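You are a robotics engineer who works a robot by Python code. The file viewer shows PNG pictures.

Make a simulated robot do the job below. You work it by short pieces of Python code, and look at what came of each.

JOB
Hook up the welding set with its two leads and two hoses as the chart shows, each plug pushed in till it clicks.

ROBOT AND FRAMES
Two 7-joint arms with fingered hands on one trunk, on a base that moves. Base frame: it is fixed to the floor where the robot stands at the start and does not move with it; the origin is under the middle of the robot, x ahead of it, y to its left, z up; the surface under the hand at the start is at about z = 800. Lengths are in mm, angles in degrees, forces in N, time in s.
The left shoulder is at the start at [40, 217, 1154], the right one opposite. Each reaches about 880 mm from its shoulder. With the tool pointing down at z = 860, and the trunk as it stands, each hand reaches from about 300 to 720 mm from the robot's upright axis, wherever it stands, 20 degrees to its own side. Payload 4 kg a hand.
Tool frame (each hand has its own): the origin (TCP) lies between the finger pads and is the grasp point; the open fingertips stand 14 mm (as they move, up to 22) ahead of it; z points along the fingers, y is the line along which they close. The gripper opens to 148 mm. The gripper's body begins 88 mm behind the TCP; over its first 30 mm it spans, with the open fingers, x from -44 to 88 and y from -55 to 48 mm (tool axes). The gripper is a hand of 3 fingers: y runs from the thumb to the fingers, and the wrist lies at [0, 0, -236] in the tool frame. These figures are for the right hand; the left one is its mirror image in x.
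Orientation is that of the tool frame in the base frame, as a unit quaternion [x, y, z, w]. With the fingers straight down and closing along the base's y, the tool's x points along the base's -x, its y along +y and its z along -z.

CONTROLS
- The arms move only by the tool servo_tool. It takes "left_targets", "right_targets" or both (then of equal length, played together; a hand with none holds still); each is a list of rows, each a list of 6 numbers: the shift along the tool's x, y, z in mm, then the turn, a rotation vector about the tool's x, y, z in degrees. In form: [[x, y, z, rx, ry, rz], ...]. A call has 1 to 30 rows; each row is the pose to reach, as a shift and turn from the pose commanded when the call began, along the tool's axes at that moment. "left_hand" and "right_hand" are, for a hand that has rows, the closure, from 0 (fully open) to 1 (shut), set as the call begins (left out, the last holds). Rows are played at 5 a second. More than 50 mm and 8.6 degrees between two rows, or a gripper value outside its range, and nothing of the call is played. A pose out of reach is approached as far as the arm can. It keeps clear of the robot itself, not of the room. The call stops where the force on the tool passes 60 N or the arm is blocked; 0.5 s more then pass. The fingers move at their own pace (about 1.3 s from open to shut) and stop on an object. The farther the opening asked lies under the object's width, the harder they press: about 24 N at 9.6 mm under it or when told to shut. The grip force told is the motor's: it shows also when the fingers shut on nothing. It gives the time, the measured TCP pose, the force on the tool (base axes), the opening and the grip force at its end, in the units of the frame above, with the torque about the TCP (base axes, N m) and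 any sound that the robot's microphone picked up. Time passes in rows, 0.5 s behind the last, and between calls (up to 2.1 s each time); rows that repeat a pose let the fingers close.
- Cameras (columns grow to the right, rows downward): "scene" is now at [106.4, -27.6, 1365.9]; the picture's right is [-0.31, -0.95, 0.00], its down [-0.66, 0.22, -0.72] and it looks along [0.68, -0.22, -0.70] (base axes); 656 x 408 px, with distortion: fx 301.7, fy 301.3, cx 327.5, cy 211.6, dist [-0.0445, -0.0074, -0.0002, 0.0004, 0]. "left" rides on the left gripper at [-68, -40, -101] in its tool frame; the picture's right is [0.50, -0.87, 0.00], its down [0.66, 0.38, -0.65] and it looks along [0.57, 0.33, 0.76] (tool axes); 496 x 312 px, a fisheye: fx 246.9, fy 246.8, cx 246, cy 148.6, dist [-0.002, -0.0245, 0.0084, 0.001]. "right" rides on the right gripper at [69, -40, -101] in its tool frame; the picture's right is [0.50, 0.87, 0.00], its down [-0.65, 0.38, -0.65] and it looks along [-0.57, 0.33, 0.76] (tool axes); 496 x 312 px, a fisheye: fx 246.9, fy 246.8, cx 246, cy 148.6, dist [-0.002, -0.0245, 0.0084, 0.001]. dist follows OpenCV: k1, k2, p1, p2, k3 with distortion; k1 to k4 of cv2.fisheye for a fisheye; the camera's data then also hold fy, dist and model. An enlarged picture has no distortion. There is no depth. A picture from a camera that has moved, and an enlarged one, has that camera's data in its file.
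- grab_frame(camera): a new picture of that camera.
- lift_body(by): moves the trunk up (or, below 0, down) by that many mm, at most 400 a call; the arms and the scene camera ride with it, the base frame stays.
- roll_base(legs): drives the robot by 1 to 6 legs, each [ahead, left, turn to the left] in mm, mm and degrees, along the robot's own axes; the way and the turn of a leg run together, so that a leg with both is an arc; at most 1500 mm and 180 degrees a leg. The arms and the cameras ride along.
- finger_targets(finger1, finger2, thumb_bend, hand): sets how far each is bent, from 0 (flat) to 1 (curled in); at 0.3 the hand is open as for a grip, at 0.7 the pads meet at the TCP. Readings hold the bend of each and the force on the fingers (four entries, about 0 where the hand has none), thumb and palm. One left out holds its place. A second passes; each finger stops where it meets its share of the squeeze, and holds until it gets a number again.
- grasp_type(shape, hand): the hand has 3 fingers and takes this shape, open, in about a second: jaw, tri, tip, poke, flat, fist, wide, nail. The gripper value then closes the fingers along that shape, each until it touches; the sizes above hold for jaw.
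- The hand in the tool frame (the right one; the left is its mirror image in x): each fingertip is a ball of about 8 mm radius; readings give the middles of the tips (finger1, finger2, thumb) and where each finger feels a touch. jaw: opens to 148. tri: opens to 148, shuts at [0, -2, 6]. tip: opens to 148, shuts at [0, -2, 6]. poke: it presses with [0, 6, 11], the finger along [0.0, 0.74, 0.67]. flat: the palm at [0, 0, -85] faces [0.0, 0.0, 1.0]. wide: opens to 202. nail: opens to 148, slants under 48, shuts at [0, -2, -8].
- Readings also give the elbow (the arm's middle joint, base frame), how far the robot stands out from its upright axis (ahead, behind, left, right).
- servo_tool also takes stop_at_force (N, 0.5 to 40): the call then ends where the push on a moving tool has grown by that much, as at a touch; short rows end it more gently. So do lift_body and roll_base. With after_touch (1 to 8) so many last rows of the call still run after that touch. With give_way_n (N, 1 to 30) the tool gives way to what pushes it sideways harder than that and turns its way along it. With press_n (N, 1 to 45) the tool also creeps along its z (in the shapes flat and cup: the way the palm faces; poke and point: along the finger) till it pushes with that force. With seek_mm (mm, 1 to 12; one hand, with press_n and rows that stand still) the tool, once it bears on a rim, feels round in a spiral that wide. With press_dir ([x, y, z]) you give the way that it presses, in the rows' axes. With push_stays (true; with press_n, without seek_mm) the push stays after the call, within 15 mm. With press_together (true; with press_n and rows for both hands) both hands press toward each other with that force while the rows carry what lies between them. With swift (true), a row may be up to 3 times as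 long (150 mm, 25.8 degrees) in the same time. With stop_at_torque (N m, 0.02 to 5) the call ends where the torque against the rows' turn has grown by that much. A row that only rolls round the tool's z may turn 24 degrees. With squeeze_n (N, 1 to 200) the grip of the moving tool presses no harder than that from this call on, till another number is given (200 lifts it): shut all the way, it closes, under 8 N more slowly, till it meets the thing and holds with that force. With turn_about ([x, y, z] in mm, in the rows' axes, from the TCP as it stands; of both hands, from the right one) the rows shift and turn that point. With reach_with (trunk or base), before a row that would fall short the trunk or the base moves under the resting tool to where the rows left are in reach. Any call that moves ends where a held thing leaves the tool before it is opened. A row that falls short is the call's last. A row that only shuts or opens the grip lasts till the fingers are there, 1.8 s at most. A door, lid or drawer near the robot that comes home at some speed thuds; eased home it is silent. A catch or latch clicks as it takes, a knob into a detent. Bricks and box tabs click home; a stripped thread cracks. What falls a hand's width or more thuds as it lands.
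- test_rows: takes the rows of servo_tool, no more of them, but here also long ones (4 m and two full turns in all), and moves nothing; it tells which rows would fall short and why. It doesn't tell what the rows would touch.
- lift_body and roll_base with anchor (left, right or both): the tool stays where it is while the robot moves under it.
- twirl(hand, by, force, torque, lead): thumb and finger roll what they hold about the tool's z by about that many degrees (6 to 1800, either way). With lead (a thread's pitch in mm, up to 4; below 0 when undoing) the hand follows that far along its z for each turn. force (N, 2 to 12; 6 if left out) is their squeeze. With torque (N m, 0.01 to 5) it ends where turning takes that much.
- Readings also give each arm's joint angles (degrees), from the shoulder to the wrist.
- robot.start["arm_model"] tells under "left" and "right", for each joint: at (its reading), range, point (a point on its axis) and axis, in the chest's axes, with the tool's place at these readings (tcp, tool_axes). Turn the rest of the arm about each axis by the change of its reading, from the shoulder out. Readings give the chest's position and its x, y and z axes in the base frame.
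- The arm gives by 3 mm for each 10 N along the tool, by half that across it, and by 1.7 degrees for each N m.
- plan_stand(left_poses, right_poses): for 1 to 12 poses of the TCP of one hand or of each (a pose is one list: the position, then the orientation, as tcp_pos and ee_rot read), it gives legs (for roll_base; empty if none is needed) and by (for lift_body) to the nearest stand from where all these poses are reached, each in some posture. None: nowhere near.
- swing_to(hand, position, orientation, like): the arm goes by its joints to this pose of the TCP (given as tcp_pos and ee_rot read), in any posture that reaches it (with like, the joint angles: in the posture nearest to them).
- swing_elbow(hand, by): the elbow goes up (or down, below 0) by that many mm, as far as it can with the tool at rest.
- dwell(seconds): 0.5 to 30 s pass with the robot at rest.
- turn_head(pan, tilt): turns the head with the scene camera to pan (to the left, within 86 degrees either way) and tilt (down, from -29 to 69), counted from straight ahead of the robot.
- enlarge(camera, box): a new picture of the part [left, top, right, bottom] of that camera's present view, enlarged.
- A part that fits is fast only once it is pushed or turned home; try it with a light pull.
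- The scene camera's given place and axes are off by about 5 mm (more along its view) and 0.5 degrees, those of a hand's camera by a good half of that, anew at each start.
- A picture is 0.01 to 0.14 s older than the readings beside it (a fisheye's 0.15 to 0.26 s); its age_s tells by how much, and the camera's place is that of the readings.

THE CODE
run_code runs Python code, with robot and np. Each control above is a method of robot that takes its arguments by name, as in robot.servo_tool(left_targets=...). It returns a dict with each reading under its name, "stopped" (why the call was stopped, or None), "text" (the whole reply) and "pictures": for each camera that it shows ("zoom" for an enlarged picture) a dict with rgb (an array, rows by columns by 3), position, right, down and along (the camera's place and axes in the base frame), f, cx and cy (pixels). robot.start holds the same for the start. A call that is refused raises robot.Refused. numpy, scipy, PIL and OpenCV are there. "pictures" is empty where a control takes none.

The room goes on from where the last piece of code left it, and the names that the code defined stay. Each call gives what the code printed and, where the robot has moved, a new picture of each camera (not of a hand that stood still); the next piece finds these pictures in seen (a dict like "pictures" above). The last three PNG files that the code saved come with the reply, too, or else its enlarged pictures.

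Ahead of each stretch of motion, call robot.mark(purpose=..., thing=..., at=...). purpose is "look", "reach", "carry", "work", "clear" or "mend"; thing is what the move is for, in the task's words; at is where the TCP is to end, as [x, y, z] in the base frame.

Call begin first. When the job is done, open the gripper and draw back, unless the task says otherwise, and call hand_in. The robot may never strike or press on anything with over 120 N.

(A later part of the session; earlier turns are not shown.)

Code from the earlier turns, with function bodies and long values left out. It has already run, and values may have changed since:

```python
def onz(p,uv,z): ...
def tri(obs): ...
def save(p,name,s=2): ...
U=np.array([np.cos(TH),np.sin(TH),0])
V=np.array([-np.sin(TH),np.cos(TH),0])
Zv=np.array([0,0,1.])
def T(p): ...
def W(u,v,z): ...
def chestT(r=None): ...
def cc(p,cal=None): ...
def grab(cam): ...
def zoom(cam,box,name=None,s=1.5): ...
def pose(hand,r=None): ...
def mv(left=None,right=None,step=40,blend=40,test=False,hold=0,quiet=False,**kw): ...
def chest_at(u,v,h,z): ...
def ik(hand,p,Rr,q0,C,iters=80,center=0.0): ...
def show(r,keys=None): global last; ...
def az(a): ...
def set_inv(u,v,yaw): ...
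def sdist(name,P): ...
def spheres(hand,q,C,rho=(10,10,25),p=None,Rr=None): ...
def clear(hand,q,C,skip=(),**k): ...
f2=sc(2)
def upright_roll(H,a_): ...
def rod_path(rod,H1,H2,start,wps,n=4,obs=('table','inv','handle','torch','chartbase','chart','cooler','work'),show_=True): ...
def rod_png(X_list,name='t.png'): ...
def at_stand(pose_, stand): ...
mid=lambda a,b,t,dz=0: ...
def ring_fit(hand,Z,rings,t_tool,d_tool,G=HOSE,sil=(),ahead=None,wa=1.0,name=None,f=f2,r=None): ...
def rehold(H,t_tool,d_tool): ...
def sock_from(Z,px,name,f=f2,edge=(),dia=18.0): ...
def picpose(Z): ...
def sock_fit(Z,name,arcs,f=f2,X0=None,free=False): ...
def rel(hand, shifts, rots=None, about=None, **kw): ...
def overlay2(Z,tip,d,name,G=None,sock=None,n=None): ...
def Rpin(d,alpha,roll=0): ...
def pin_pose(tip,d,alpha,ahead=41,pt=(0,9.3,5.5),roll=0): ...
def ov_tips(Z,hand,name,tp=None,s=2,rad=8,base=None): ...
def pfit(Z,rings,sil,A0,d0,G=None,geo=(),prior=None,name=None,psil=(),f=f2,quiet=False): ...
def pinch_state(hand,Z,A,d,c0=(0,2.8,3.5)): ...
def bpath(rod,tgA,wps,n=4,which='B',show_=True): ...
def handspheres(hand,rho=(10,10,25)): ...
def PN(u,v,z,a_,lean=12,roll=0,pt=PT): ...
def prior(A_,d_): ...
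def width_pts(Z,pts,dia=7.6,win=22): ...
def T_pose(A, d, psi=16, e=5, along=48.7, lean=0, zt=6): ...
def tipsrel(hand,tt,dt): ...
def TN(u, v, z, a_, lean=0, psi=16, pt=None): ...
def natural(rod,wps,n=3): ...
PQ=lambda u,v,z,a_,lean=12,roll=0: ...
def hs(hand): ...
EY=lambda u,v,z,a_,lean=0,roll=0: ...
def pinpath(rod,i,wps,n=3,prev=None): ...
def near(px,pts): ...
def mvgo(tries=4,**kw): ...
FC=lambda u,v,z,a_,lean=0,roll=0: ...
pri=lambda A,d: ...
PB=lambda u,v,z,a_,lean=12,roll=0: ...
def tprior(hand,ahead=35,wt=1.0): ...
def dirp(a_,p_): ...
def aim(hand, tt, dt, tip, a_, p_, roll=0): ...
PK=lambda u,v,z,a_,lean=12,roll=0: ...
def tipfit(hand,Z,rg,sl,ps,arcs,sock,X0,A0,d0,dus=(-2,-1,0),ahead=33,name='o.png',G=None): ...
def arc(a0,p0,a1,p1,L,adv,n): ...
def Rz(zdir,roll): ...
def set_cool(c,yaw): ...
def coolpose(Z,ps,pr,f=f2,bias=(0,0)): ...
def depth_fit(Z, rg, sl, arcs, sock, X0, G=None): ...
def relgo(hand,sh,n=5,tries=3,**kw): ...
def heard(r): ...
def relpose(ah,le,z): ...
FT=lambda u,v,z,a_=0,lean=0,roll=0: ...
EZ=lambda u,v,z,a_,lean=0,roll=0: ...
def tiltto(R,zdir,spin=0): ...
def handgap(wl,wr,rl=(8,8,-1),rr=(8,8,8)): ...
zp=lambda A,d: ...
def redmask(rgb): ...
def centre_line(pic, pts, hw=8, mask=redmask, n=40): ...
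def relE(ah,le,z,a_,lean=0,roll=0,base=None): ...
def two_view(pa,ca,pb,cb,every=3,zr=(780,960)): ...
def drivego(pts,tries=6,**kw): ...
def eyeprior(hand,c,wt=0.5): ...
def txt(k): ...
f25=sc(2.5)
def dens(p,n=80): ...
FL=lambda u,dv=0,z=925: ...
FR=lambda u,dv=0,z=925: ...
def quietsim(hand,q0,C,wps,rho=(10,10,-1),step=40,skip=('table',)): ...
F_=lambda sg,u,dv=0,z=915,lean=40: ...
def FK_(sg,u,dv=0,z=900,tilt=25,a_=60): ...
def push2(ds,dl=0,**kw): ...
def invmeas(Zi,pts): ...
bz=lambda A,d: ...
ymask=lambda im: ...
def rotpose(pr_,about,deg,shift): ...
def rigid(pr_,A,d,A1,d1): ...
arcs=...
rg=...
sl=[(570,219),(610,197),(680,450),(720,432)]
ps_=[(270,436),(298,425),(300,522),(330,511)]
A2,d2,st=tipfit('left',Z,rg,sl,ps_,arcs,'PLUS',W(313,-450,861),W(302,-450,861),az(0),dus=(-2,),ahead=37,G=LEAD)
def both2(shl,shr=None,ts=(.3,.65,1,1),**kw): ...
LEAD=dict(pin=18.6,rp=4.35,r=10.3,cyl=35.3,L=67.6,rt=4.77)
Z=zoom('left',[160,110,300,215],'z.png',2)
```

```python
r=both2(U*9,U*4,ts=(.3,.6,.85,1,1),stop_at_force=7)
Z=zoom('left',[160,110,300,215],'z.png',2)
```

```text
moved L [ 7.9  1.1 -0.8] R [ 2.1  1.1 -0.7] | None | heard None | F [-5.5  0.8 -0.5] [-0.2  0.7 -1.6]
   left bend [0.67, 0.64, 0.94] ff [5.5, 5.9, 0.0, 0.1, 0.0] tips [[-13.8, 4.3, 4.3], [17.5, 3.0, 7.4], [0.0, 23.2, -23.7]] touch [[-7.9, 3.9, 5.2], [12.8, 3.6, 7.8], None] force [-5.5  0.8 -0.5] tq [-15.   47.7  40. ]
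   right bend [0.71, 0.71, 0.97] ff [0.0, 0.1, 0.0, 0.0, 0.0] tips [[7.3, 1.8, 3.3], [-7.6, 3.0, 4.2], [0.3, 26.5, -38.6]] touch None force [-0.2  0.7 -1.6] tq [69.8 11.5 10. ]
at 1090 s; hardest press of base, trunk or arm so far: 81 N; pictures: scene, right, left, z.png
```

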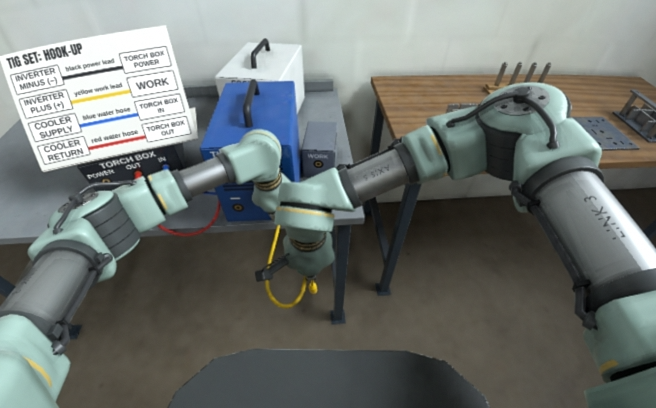

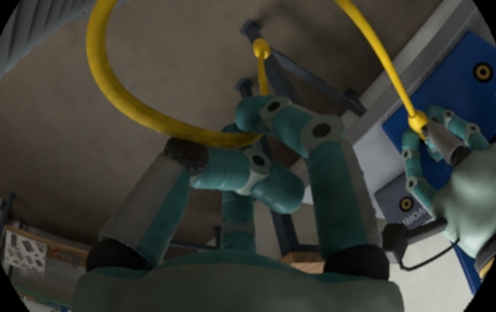

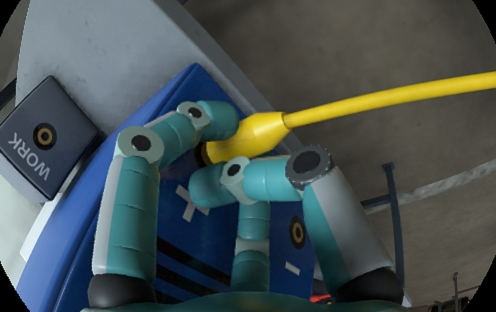

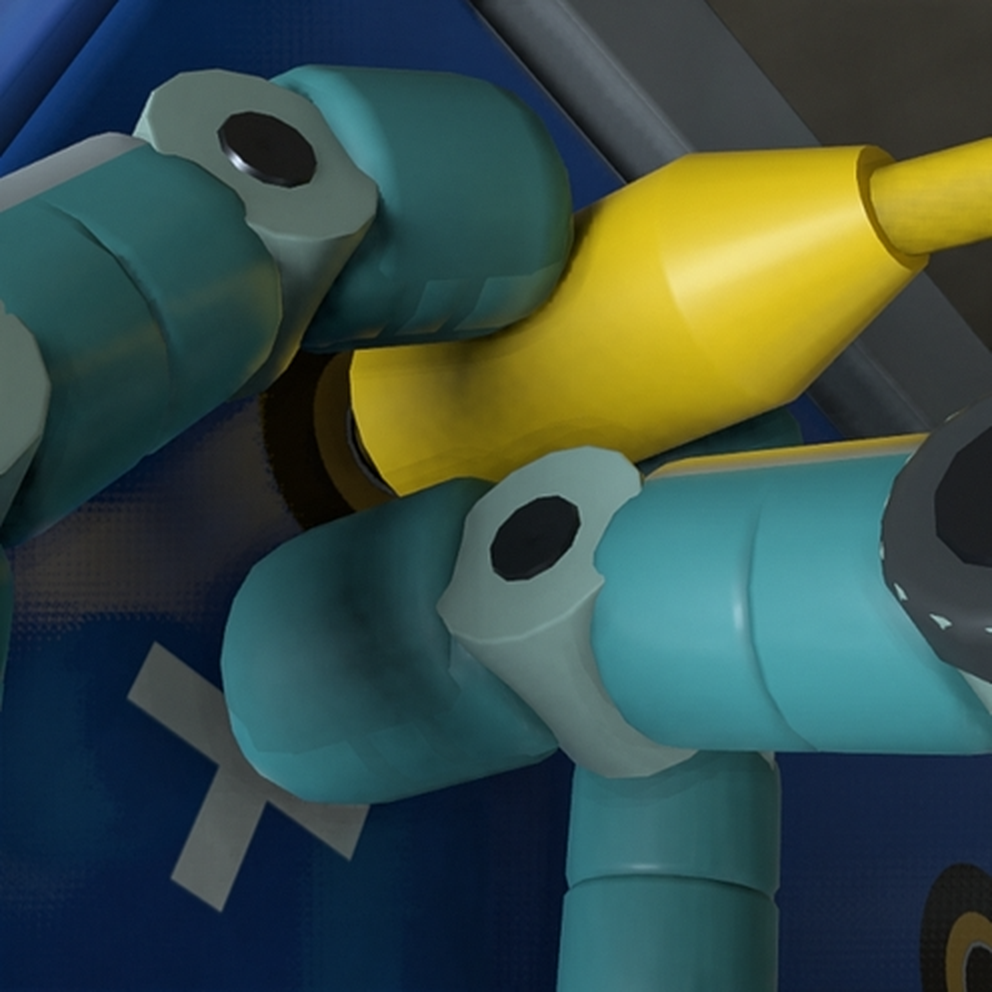

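```python
arcs={30.2:[(262,400),(266,450),(285,500),(303,525)],18:[(330,365),(314,410),(328,470),(352,503)]}
S2=sock_fit(Z,'PLUS',arcs,X0=W(312.6,-448.7,860.8))
rg={'tail':[(868,146),(856,175),(864,225),(893,258),(922,268)],'face':[(354,352),(351,400),(368,455),(398,495)],'cone':[(688,155),(660,225),(672,300),(790,403)]}
pr_=lambda A,d:list(0.7*((S2-A)-d*((S2-A)@d)))
A2,d2,g=pfit(Z,rg,[(600,201),(650,174),(690,441),(750,417)],S2+U*10,U,G=LEAD,prior=pr_,name='o.png'); print('in',((A2-S2)@np.c_[U,V,Zv]).round(1)); pinch_state('left',Z,A2,d2)
TL=A2-d2*67.6; R2_=Rpin(az(-1),17); P2=TL-R2_.apply([0.5,8,3.0]); print(T(TL),T(P2),handgap((P2,R2_),pose('right')))
robot.mark(purpose='reach',thing='yellow plug in INVERTER PLUS (behind the cone)',at=[float(x) for x in P2])
last=robot.finger_targets(finger1=0.6,finger2=0.6,hand='left'); show(last); hs('left')
r=mv(left=[(P2,R2_)],step=14,hold=1,stop_at_force=4,squeeze_n=70)
Z=zoom('left',[140,60,320,200],'z.png',2); hs('left')
```

```text
socket [ 312.6 -450.2  861.7] rms 0.15
pfit rms 0.16 tip [ 324.8 -449.4  861. ] az 2.6 pitch -1.6 {}
in [12.2  0.8 -0.7]
  in hand: tip [ 9.2 39.  13.5] a_rel 15.2 yaw 10.0 ahead 38.6 pivot [2.6 2.4 3.4]
[ 257.3 -452.5  862.8] [ 248.8 -452.8  863.4] (52, 'cam', 'finger')
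t 1091.5 stopped: None | base [-337. -539.] -3.9 | L [ 281.6 -451.1  863.7] F [-5.8  1.4 -2.3] | R [  90.2 -525.4  898.8] F [-0.9  0.6 -1.4]
   left bend [0.6, 0.6, 0.93] ff [0.0, 5.9, 0.0, 0.0, 0.0] tips [[-23.7, 13.1, 5.2], [21.4, 11.5, 7.5], [0.0, 23.2, -23.7]] touch [None, [37.2, 27.7, -7.7], None] force [-5.8  1.4 -2.3] tq [-57.7 -49.7 230. ]
t 1094.0 stopped: None | base [-337. -539.] -3.9 | L [ 251.  -454.3  862.9] F [-1.1  0.1  1.2] | R [  90.6 -525.7  898.6] F [-0.6  0.2 -0.5]
left at [ 251.  -454.3  862.9] err [ 2.2 -1.5 -0.5] deg 0.6 elbow [  35.4 -212.  1104.8] q [66.5, 26.6, -79.3, 90.3, 84.1, -99.0, 95.0]
   left bend [0.6, 0.6, 0.93] ff [0.0, 0.0, 0.0, 0.1, 0.1] tips [[-22.3, 12.4, 5.5], [22.8, 12.5, 5.7], [0.0, 23.2, -23.7]] touch None force [-1.1  0.1  1.2] tq [ -7.  -44.2  10. ]
at 1094 s; hardest press of base, trunk or arm so far: 81 N; pictures: scene, left, o.png, z.png
```

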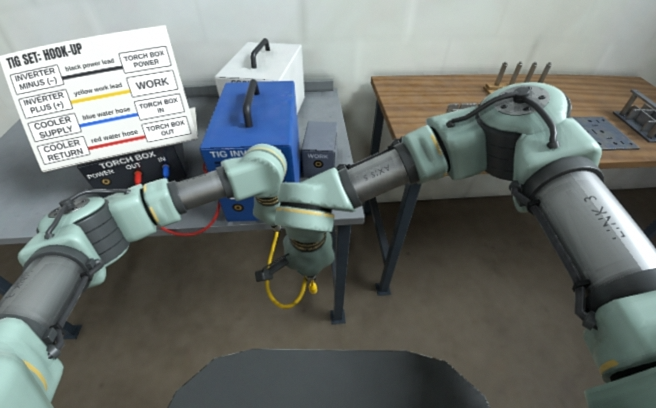

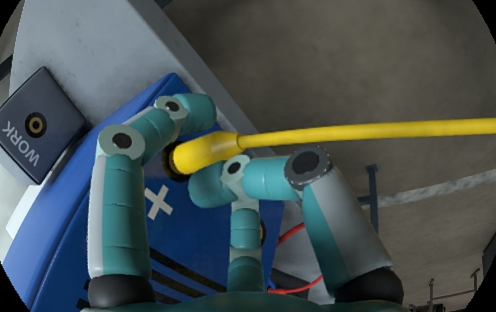

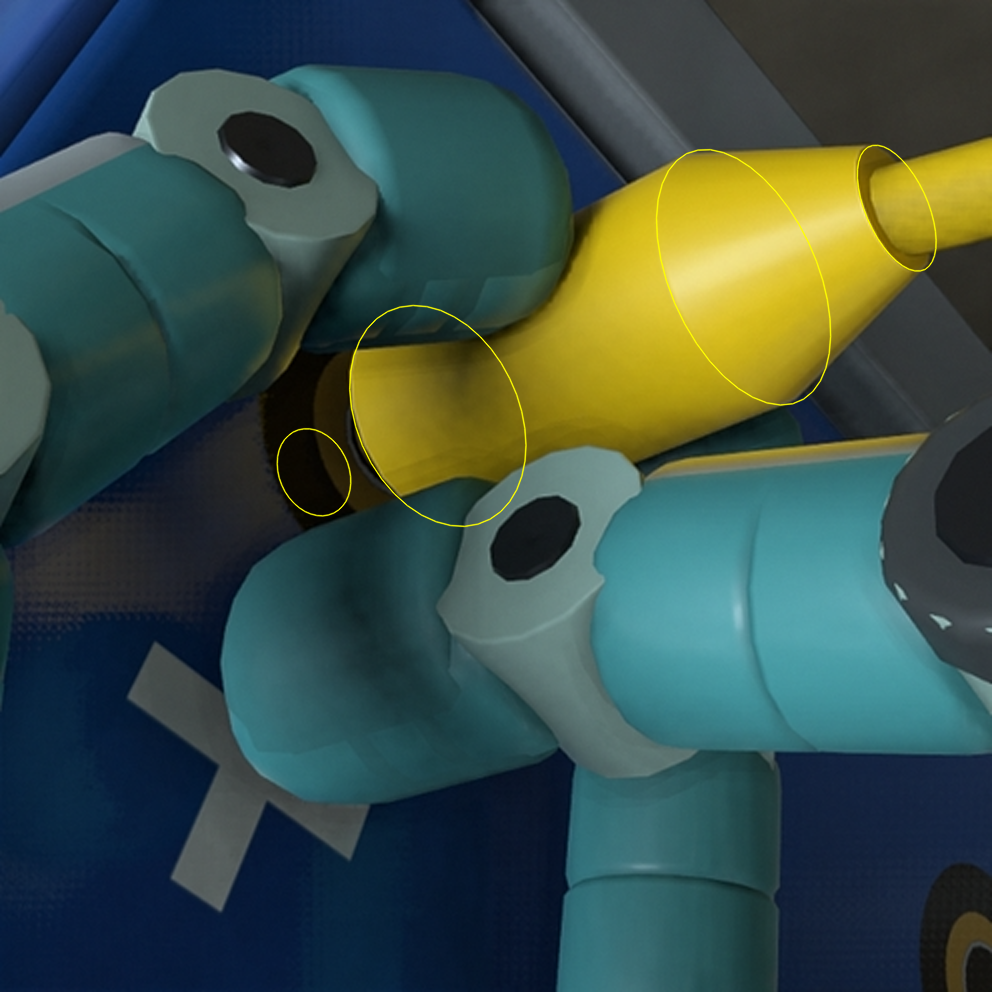

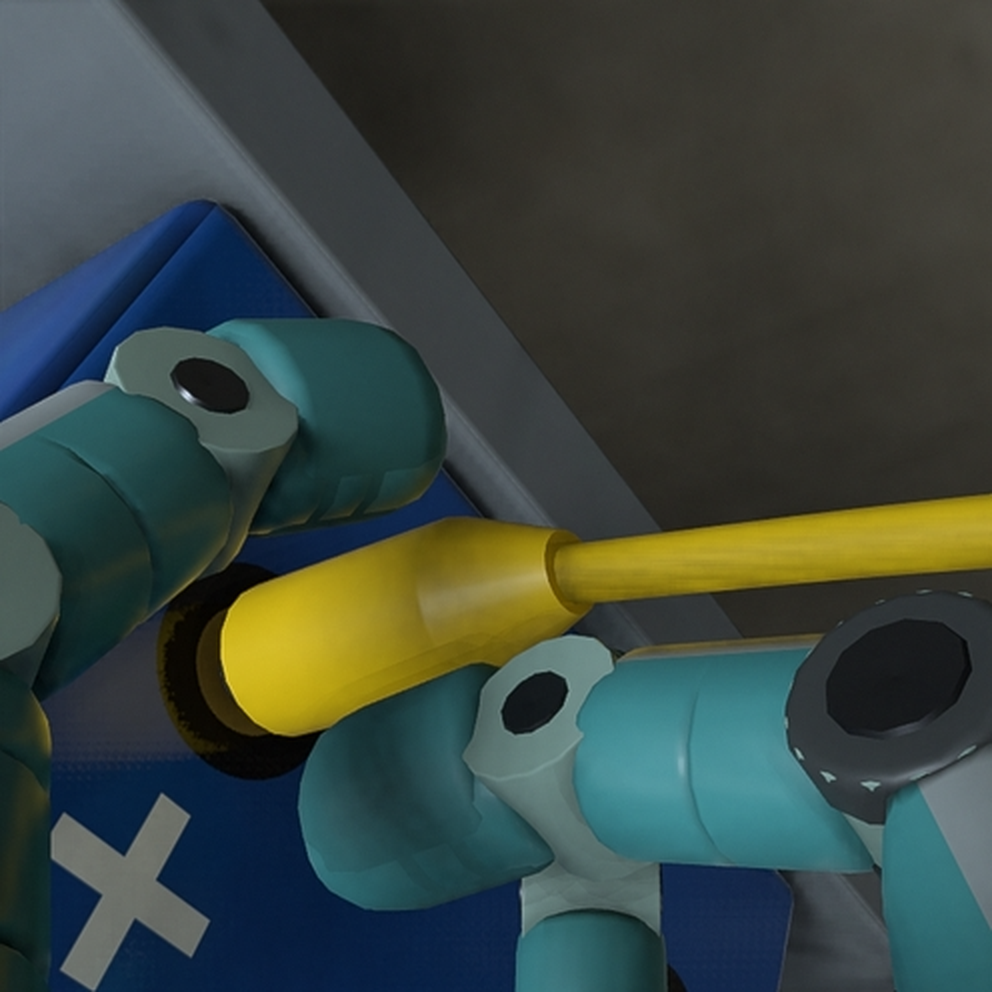

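```python
arcs={30.2:[(240,563),(172,605),(159,665),(175,725),(215,766),(255,779),(295,769)],18:[(212,615),(196,655),(210,705),(250,736)]}
S2=sock_fit(Z,'PLUS',arcs,X0=W(312.6,-448.7,860.8))
rg={'tail':[(560,529),(546,558),(552,590),(572,611),(590,611)],'face':[(236,600),(220,640),(230,695),(265,729),(300,736)],'cone':[(445,518),(418,570),(422,620)]}
pr_=lambda A,d:list(0.7*((S2-A)-d*((S2-A)@d)))
A2,d2,g=pfit(Z,rg,[(300,570),(400,532),(380,703),(440,677)],S2+U*10,U,G=LEAD,prior=pr_); print('in',((A2-S2)@np.c_[U,V,Zv]).round(1)); pinch_state('left',Z,A2,d2)
P,R=pose('left',picpose(Z)); print('tail in tool',R.inv().apply(A2-d2*67.6-P).round(1))
```

```text
socket [ 312.7 -450.7  861.7] rms 0.27
pfit rms 0.63 tip [ 326.1 -450.5  861.2] az 0.9 pitch 1.2 {}
in [13.4  0.2 -0.5]
  in hand: tip [ 6.5 69.5 23. ] a_rel 15.4 yaw 2.7 ahead 69.7 pivot [3.2 2.4 4.5]
tail in tool [3.3 4.4 5.1]
at 1094 s; hardest press of base, trunk or arm so far: 81 N; pictures: none, as the robot has not moved
```

```python
P,R=pose('left')
robot.mark(purpose='work',thing='yellow work lead plug into INVERTER PLUS',at=[float(x) for x in P+U*25])
sh=R.apply([2.3,-3,2.2]); r=rel('left',[sh*.6,sh])
last=robot.finger_targets(finger1=0.9,finger2=0.9,hand='left'); show(last); hs('left')
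r=rel('left',[U*x for x in (5,10,13,13)],stop_at_force=31)
Z=zoom('left',[140,60,320,200],'z.png',2)
```

```text
moved [-2.1  2.2 -1.7] | None | heard None | F [0.4 0.  0.5]
   left bend [0.6, 0.6, 0.93] ff [0.0, 0.0, 0.0, 0.1, 0.0] tips [[-22.3, 12.4, 5.5], [22.8, 12.5, 5.7], [0.0, 23.2, -23.7]] touch None force [0.4 0.  0.5] tq [ 31.1 -32.1  20. ]
t 1096.8 stopped: None | base [-337. -539.] -3.9 | L [ 250.4 -451.3  859.9] F [4.4 0.7 0.3] | R [  90.7 -525.7  898.6] F [-0.5  0.5 -0.7]
   left bend [0.71, 0.71, 0.95] ff [0.7, 0.5, 0.1, 0.1, 0.0] tips [[-8.6, 3.1, -0.3], [9.9, 2.8, 1.8], [0.4, 23.3, -26.1]] touch [[-5.0, 6.8, 1.8], [5.2, 5.4, 3.3], None] force [4.4 0.7 0.3] tq [  6.  -19.1   0. ]
moved [ 8.6 -2.7  1.8] | None | heard None | F [-8.7  0.9 -0.3]
   left bend [0.73, 0.72, 0.93] ff [2.1, 2.1, 0.1, 0.1, 0.0] tips [[-8.5, -2.7, -1.9], [10.2, -2.6, -0.2], [0.0, 22.4, -28.3]] touch [[-5.1, -1.4, -0.4], [6.1, -0.5, 1.2], None] force [-8.7  0.9 -0.3] tq [-22.1   3.5  10. ]
at 1099 s; hardest press of base, trunk or arm so far: 81 N; pictures: scene, left, z.png
```

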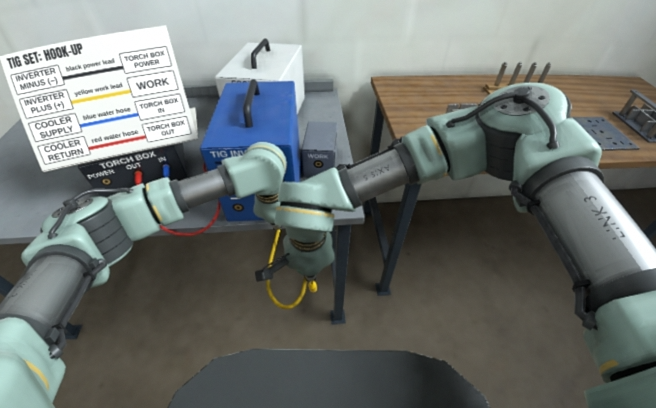

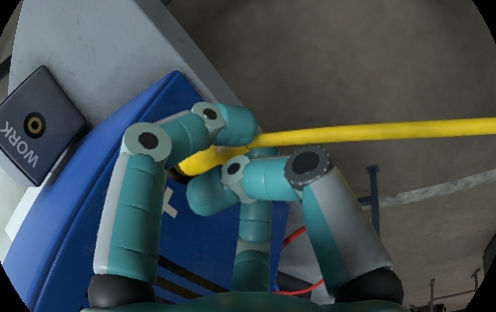

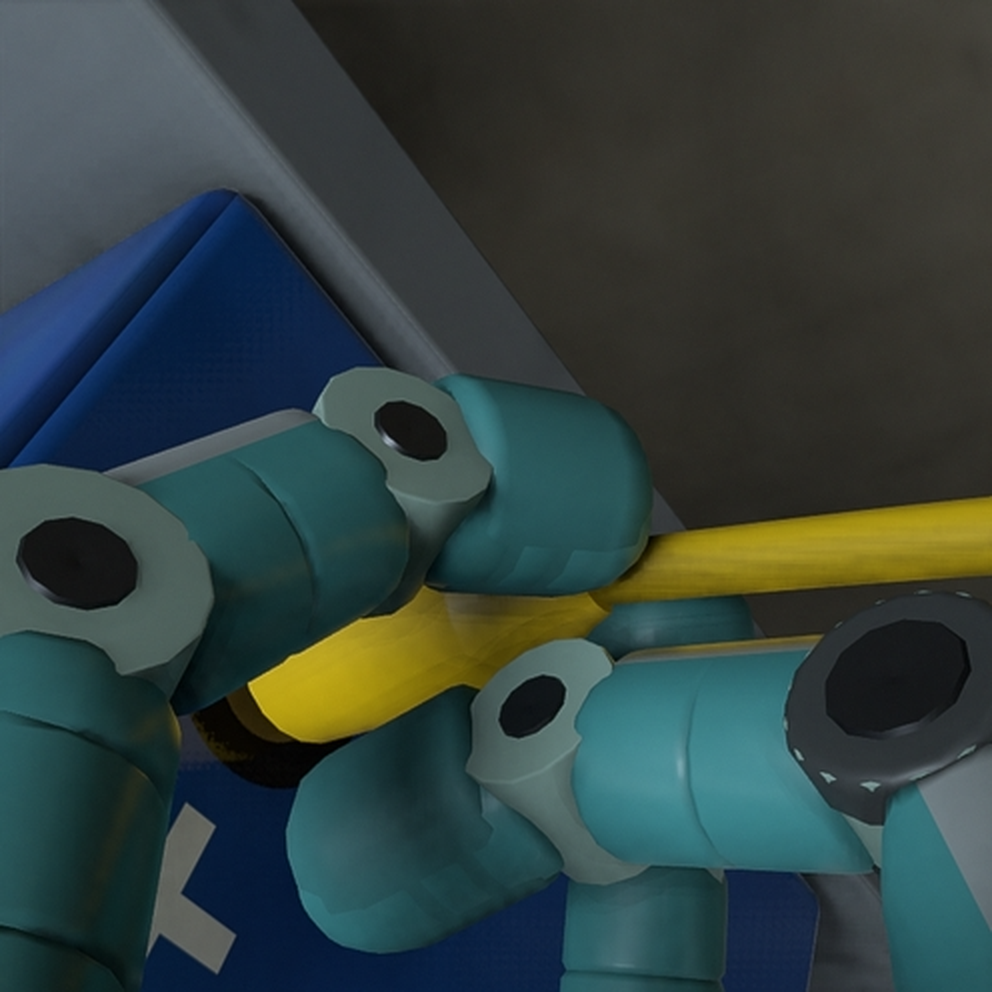

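```python
r=rel('left',[U*x for x in (5,10,15,20,24,27,27)],stop_at_force=26)
Z=zoom('left',[140,60,320,200],'z.png',2)
```

```text
moved [17.6  1.8 -1.8] | None | heard snap | F [-25.1   1.8  -0.4]
   left bend [0.75, 0.75, 0.95] ff [3.5, 4.8, 0.1, 0.1, 0.0] tips [[-9.0, -12.0, -5.2], [8.8, -11.8, -4.3], [-0.1, 23.2, -27.4]] touch [[-5.1, -9.8, -5.5], [6.5, -10.7, -2.8], None] force [-25.1   1.8  -0.4] tq [-20.1 -69.3  10. ]
    ['heard: snap']
at 1101 s; hardest press of base, trunk or arm so far: 81 N; pictures: scene, left, z.png
```

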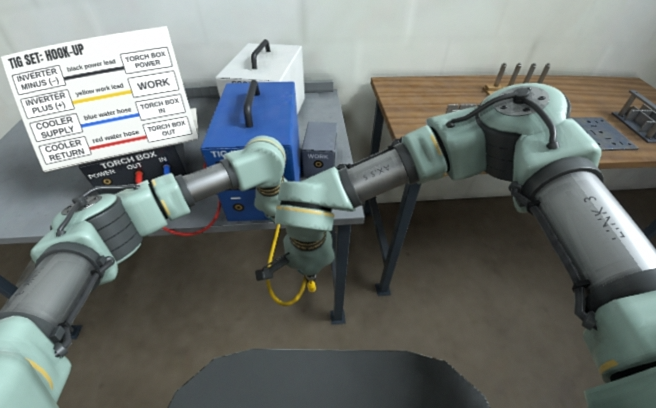

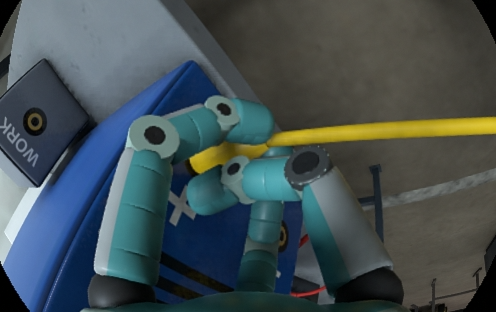

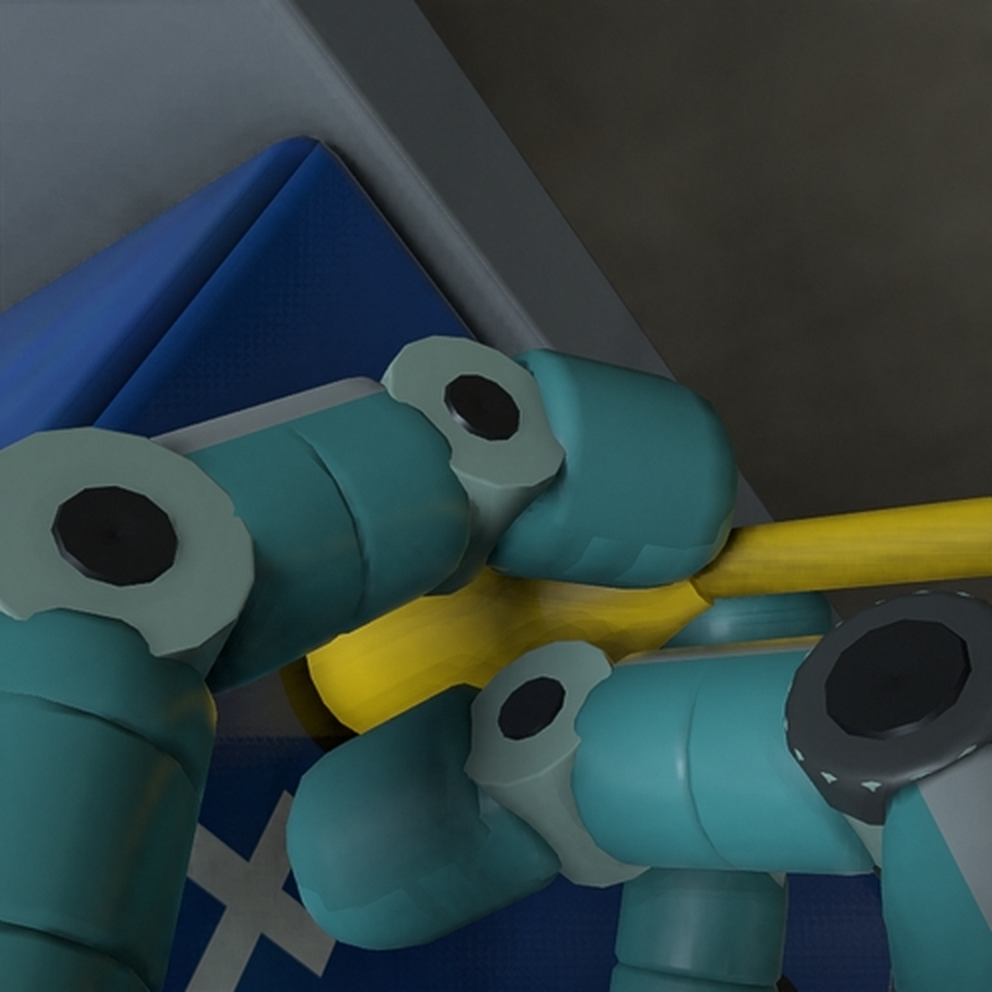

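```python
P,R=pose('left')
robot.mark(purpose='work',thing='yellow plug in INVERTER PLUS (light pull)',at=[float(x) for x in P-U*20])
r=rel('left',[-U*x for x in (9,18,26,32,32)])
robot.mark(purpose='clear',thing='yellow plug in INVERTER PLUS',at=[float(x) for x in P-U*60+Zv*80])
last=robot.finger_targets(finger1=0.6,finger2=0.6,hand='left'); show(last); hs('left')
Z=zoom('left',[140,60,320,200],'z.png',2)
set_inv(470.5,-395,0)
for (ub,vb,hb) in [(-250,-650,0),(-250,-750,0),(-200,-800,15),(-280,-720,0),(-150,-850,25)]:
  for zt in (1232,1310):
    C=chest_at(ub,vb,hb,zt); out=[]
    for lean,roll in ((20,15),(30,15),(30,22)):
        tg=PB(452,-552,861,-10,lean,roll); q,e=ik('left',*tg,np.array(last['left_joint angles']),C,center=0.1)
        for _ in range(3): q,e=ik('left',*tg,q,C,center=0.1)
        out.append((round(e),clear('left',q,C,skip=('work','table'),rho=(18,18,-1))[0]))
    print((ub,vb,hb,zt),out)
print(T(PB(452,-552,861,-10,20,15)[1].apply([0,0,-236])))
```

```text
moved [-15.9   2.2   2.6] | stopped in row 5 (left hand): the held thing left the tool; the commanded pose is now the measured one | heard None | F [ 5.5 -0.8 -2.1]
   left bend [0.72, 0.72, 0.94] ff [0.5, 0.4, 0.1, 0.0, 0.0] tips [[-10.1, 0.4, -1.7], [8.6, 1.2, 0.2], [0.2, 23.2, -28.6]] touch [[-5.5, 3.0, 1.0], None, None] force [ 5.5 -0.8 -2.1] tq [19.1  6.   0. ]
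t 1104.4 stopped: None | base [-337. -539.] -3.9 | L [ 257.1 -450.3  862.9] F [0.2 0.6 0.4] | R [  91.4 -526.4  898.1] F [ 0.1 -1.  -0.6]
   left bend [0.6, 0.6, 0.94] ff [0.0, 0.1, 0.0, 0.1, 0.1] tips [[-22.9, 13.1, 6.1], [23.0, 13.0, 5.4], [-0.1, 22.4, -24.1]] touch None force [0.2 0.6 0.4] tq [9.5 3.  0. ]
(-250, -650, 0, 1232) [(0, (19, 'inv', 'finger')), (0, (18, 'inv', 'finger')), (0, (25, 'inv', 'finger'))]
(-250, -650, 0, 1310) [(0, (19, 'inv', 'finger')), (0, (18, 'inv', 'finger')), (0, (25, 'inv', 'finger'))]
(-250, -750, 0, 1232) [(0, (19, 'inv', 'finger')), (0, (18, 'inv', 'finger')), (0, (25, 'inv', 'finger'))]
(-250, -750, 0, 1310) [(0, (19, 'inv', 'finger')), (0, (18, 'inv', 'finger')), (0, (25, 'inv', 'finger'))]
(-200, -800, 15, 1232) [(0, (19, 'inv', 'finger')), (0, (18, 'inv', 'finger')), (0, (25, 'inv', 'finger'))]
(-200, -800, 15, 1310) [(0, (19, 'inv', 'finger')), (0, (18, 'inv', 'finger')), (0, (25, 'inv', 'finger'))]
(-280, -720, 0, 1232) [(0, (19, 'inv', 'finger')), (0, (18, 'inv', 'finger')), (0, (25, 'inv', 'finger'))]
(-280, -720, 0, 1310) [(0, (19, 'inv', 'finger')), (0, (18, 'inv', 'finger')), (0, (25, 'inv', 'finger'))]
(-150, -850, 25, 1232) [(0, (19, 'inv', 'finger')), (0, (18, 'inv', 'finger')), (0, (25, 'inv', 'finger'))]
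(-150, -850, 25, 1310) [(0, (19, 'inv', 'finger')), (0, (18, 'inv', 'finger')), (0, (25, 'inv', 'finger'))]
[-89.5 -42.5 214.2]
at 1106 s; hardest press of base, trunk or arm so far: 81 N; pictures: scene, left, z.png
```

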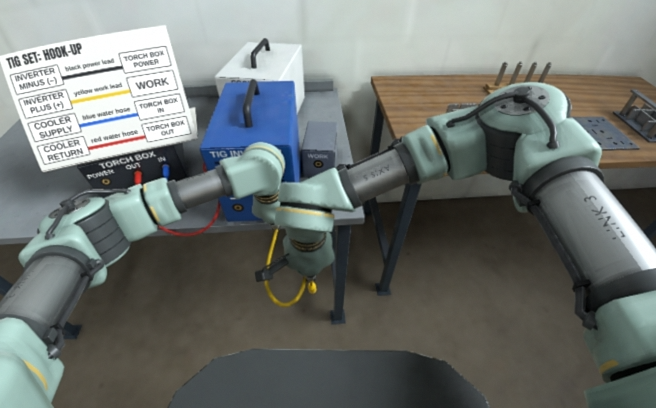

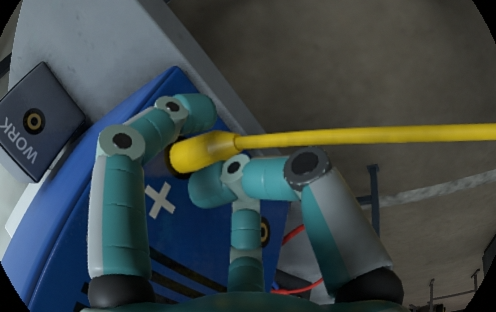

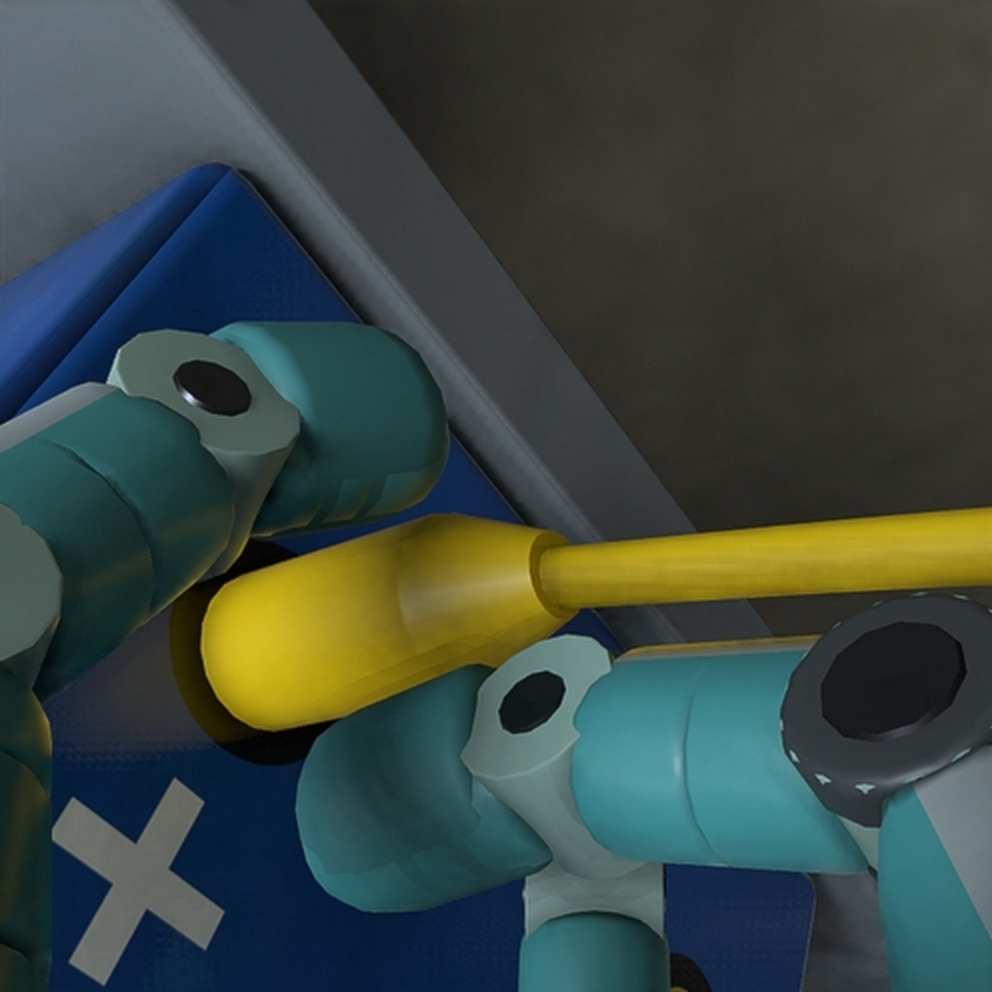

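```python
def parts(hand,q,C,obs=('inv','handle'),rho=(18,18,-1)):
    X,R_,N=spheres(hand,q,C,rho=rho); d=np.min([sdist(o,X)-R_ for o in obs],0); out={}
    for n,x in zip(N,d): out[n]=min(out.get(n,999),int(round(x)))
    return {k:v for k,v in out.items() if v<70}
def iks(hand,tg,q,C,n=4):
    for _ in range(n): q,e=ik(hand,*tg,np.array(q,float),C,center=0.1)
    return q,e
def armgap(ql,qr,C):
    Xl,Rl,Nl=spheres('left',ql,C,rho=(18,18,-1)); Xr,Rr,Nr=spheres('right',qr,C,rho=(8,8,-1)); D=np.linalg.norm(Xl[:,None]-Xr[None],axis=2)-Rl[:,None]-Rr[None]; i,j=np.unravel_index(D.argmin(),D.shape); return int(D.min()),Nl[i],Nr[j]
for (ub,vb,hb) in [(-250,-620,0),(-250,-700,0),(-280,-660,0),(-220,-760,10)]:
  for zt in (1232,):
    C=chest_at(ub,vb,hb,zt)
    for tg,tr in ((PB(365,-590,811,-8,24,0),EZ(165,-600,830,0,10)),(PB(452,-552,861,-10,22,15),EZ(250,-560,870,-5,10))):
        q,e=iks('left',tg,last['left_joint angles'],C); qr,er=iks('right',tr,last['right_joint angles'],C)
        print((ub,vb,hb,zt),round(e),q.round(),parts('left',q,C),'| R',round(er),qr.round(),armgap(q,qr,C))
```

```text
(-250, -620, 0, 1232) 0 [ 61.  14. -80.  78.  67. -86.  83.] {'finger': 43, 'body': 48, 'wrist': 56, 'fore': 42} | R 0 [  84.    6. -119.  106. -137.   79.  -93.] (52, 'fore', 'wrist')
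(-250, -620, 0, 1232) 0 [ 71.   4. -82.  51.  72. -90.  66.] {'finger': 19, 'thumb': 44, 'body': 37, 'wrist': 56, 'fore': 22} | R 0 [  87.    0. -112.   85. -125.   80. -108.] (0, 'fore', 'fore')
(-250, -700, 0, 1232) 0 [ 59.  25. -78.  84.  68. -84.  78.] {'finger': 43, 'body': 48, 'wrist': 56, 'fore': 45} | R 0 [  82.   -5. -115.   93. -134.   82.  -97.] (49, 'fore', 'wrist')
(-250, -700, 0, 1232) 0 [ 69.  15. -80.  61.  72. -89.  63.] {'finger': 19, 'thumb': 44, 'body': 37, 'wrist': 56, 'fore': 24} | R 0 [  84.  -12. -110.   69. -123.   83. -113.] (-5, 'fore', 'fore')
(-280, -660, 0, 1232) 0 [ 61.  17. -78.  73.  68. -82.  74.] {'finger': 43, 'body': 48, 'wrist': 56, 'fore': 47} | R 0 [  83.    1. -116.   94. -133.   79. -101.] (47, 'fore', 'wrist')
(-280, -660, 0, 1232) 0 [ 71.   4. -80.  41.  71. -83.  54.] {'finger': 19, 'thumb': 44, 'body': 37, 'wrist': 56, 'fore': 34} | R 0 [  85.   -7. -111.   70. -121.   81. -117.] (-25, 'fore', 'fore')
(-220, -760, 10, 1232) 0 [ 59.  22. -79.  84.  68. -82.  69.] {'finger': 43, 'body': 48, 'wrist': 56, 'fore': 50} | R 0 [  81.   -5. -114.   95. -136.   85.  -87.] (44, 'fore', 'wrist')
(-220, -760, 10, 1232) 0 [ 69.  11. -81.  60.  71. -87.  56.] {'finger': 19, 'thumb': 44, 'body': 37, 'wrist': 56, 'fore': 30} | R 0 [  85.   -9. -110.   73. -124.   85. -103.] (-20, 'fore', 'fore')
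at 1106 s; hardest press of base, trunk or arm so far: 81 N; pictures: none, as the robot has not moved
```

```python
wl=[PB(250,-448,905,-2,16),PB(170,-380,960,0,18),PB(100,-310,975,0,18)]
print(quietsim('left',last['left_joint angles'],chestT(last),wl),[handgap(w,pose('right')) for w in wl])
r=mv(left=wl,step=35,blend=25)
last=robot.finger_targets(thumb_bend=0.85,hand='right'); show(last); hs('right')
pr=grab('right'); save(pr,'r.png',2.5); Zs=zoom('scene',[230,170,390,330],'zs.png',2)
```

```text
(array([  76.1,   59.2,  -79.9,  136.6,  101.7, -110.4,  115.1]), 0, 7, (40, 'inv', 'finger', 0)) [(42, 'cam', 'body'), (33, 'cam', 'body'), (73, 'cam', 'cam')]
t 1109.4 stopped: None | base [-337. -539.] -3.9 | L [  90.2 -309.5  976.6] F [ 0.2 -0.2  0.9] | R [  91.4 -526.2  898.1] F [ 0.2  0.3 -0.5]
left at [  90.2 -309.5  976.6] err [-0.8  0.5 -1.8] deg 0.3 elbow [ -62.4  -41.9 1194.4] q [77.7, 59.5, -81.9, 137.6, 101.2, -109.5, 116.0]
t 1112.0 stopped: None | base [-337. -539.] -3.9 | L [  90.2 -309.5  977. ] F [ 0.2  0.4 -0.7] | R [  91.2 -526.9  899.6] F [-0.2  0.8 -1. ]
   right bend [0.71, 0.71, 0.89] ff [0.0, 0.1, 0.0, 0.1, 0.0] tips [[7.9, 1.1, 3.3], [-7.8, 0.9, 4.6], [-0.3, 18.7, -21.1]] touch None force [-0.2  0.8 -1. ] tq [-5.5 50.7  0. ]
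at 1114 s; hardest press of base, trunk or arm so far: 81 N; pictures: scene, right, left, r.png, zs.png
```

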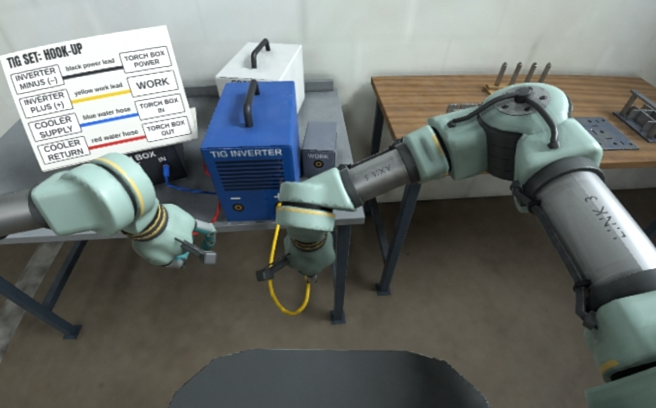

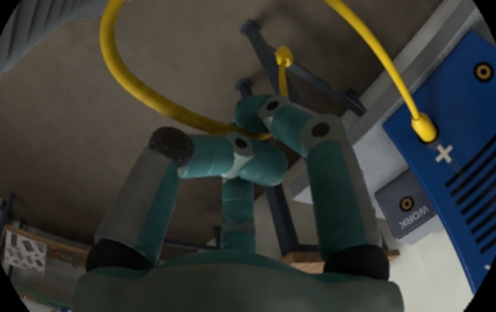

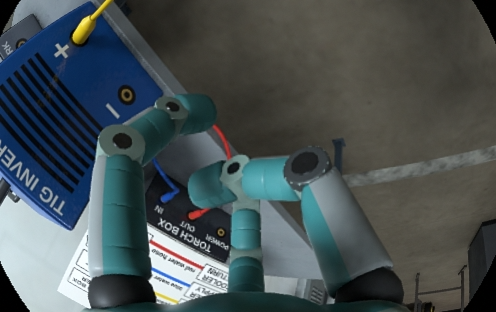

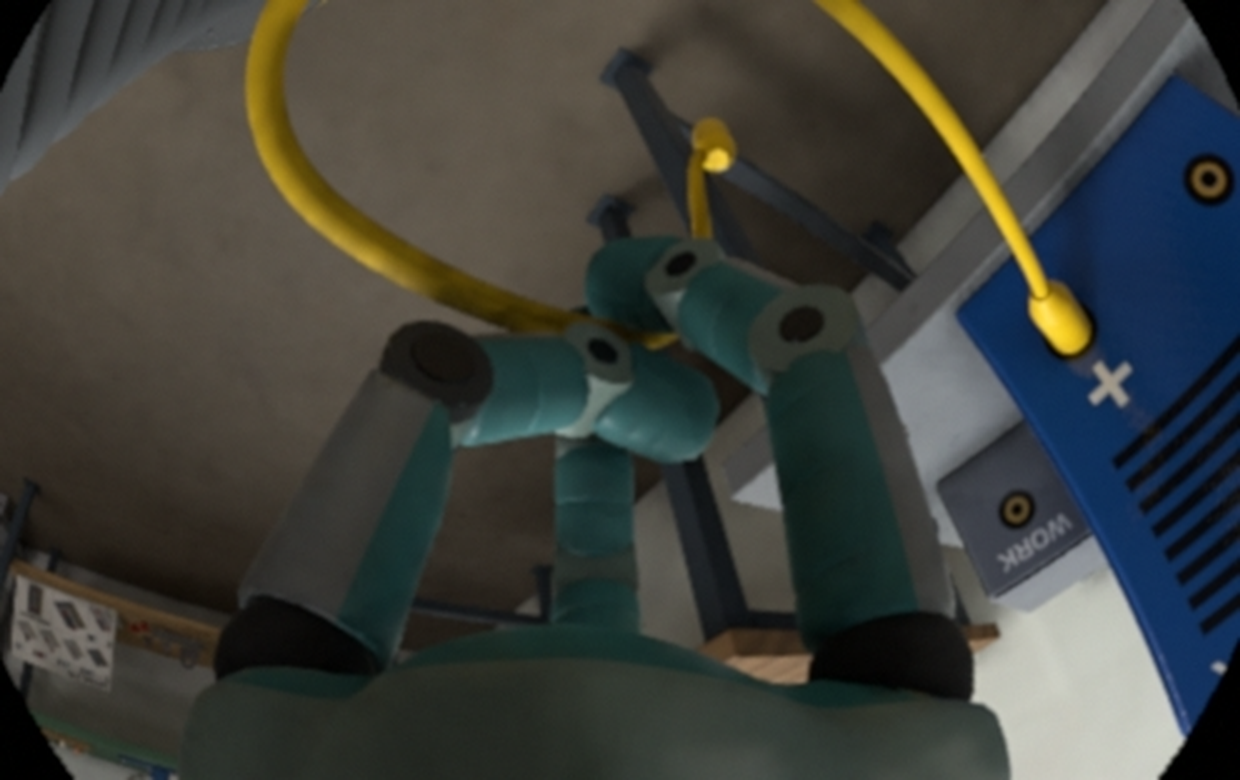

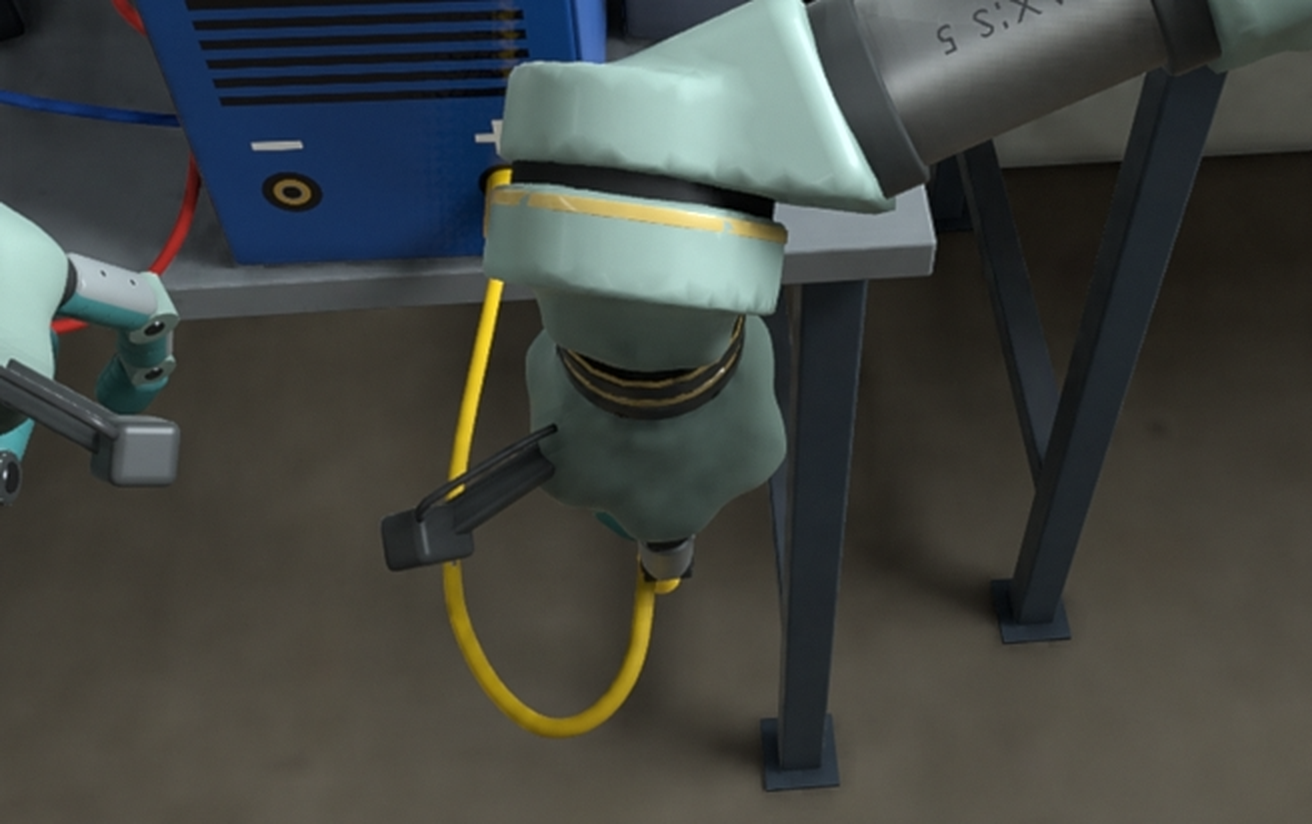

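```python
X,e=tri([(cc(pr),f25(711,135)),(cc(Zs),f2(668,570))]); print(T(X),e)
for z in (690,720,750): print(T(onz(cc(pr),f25(713,143),z)))
P,R=pose('right'); print(T(P+R.apply([0,4,-6])),T(R.apply([0,1000,0])),T(R.apply([0,0,1000])))
```

```text
[ 210.8 -523.4  651. ] [6.3, 6.3]
[ 201.1 -520.7  690. ]
[ 184.5 -515.   720. ]
[ 167.8 -509.4  750. ]
[  94.1 -526.7  906.2] [982.6  76.  169.3] [ 168.1   21.1 -985.5]
at 1114 s; hardest press of base, trunk or arm so far: 81 N; pictures: none, as the robot has not moved
```

```python
wr=[EZ(115,-540,990,2,12),EZ(160,-548,1080,0,14)]
print(quietsim('right',last['right_joint angles'],chestT(last),wr))
robot.mark(purpose='carry',thing='yellow work lead, free plug to WORK',at=[float(x) for x in EZ(250,-605,1080,0,14)[0]])
r=mvgo(right=wr,step=22,hold=1); hs('right')
pr=grab('right'); save(pr,'r.png',2.5); Zs=zoom('scene',[230,150,400,320],'zs.png',2)
```

```text
(array([ 111. ,    9.7, -104.7,   99.2, -111.3,   88.9, -121.6]), 0, 31, (144, 'inv', 'finger', 5))
right at [ 159.  -546.8 1072.6] err [ 1.4  1.2 -0.6] deg 0.4 elbow [  25.1 -811.1 1363.1] q [111.7, 9.2, -105.3, 99.5, -110.8, 88.4, -120.6]
t 1118.2 stopped: None | base [-337. -539.] -3.9 | L [  90.3 -309.4  977. ] F [ 0.8  0.5 -0.2] | R [ 159.  -546.8 1072.6] F [-0.4  0.3 -1.4]
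   right bend [0.71, 0.71, 0.89] ff [0.0, 0.1, 0.0, 0.0, 0.0] tips [[7.9, 1.1, 3.3], [-7.2, 1.9, 4.3], [-0.3, 18.7, -21.1]] touch None force [-0.4  0.3 -1.4] tq [  9.5   3.  -20. ]
at 1121 s; hardest press of base, trunk or arm so far: 81 N; pictures: scene, right, r.png, zs.png
```

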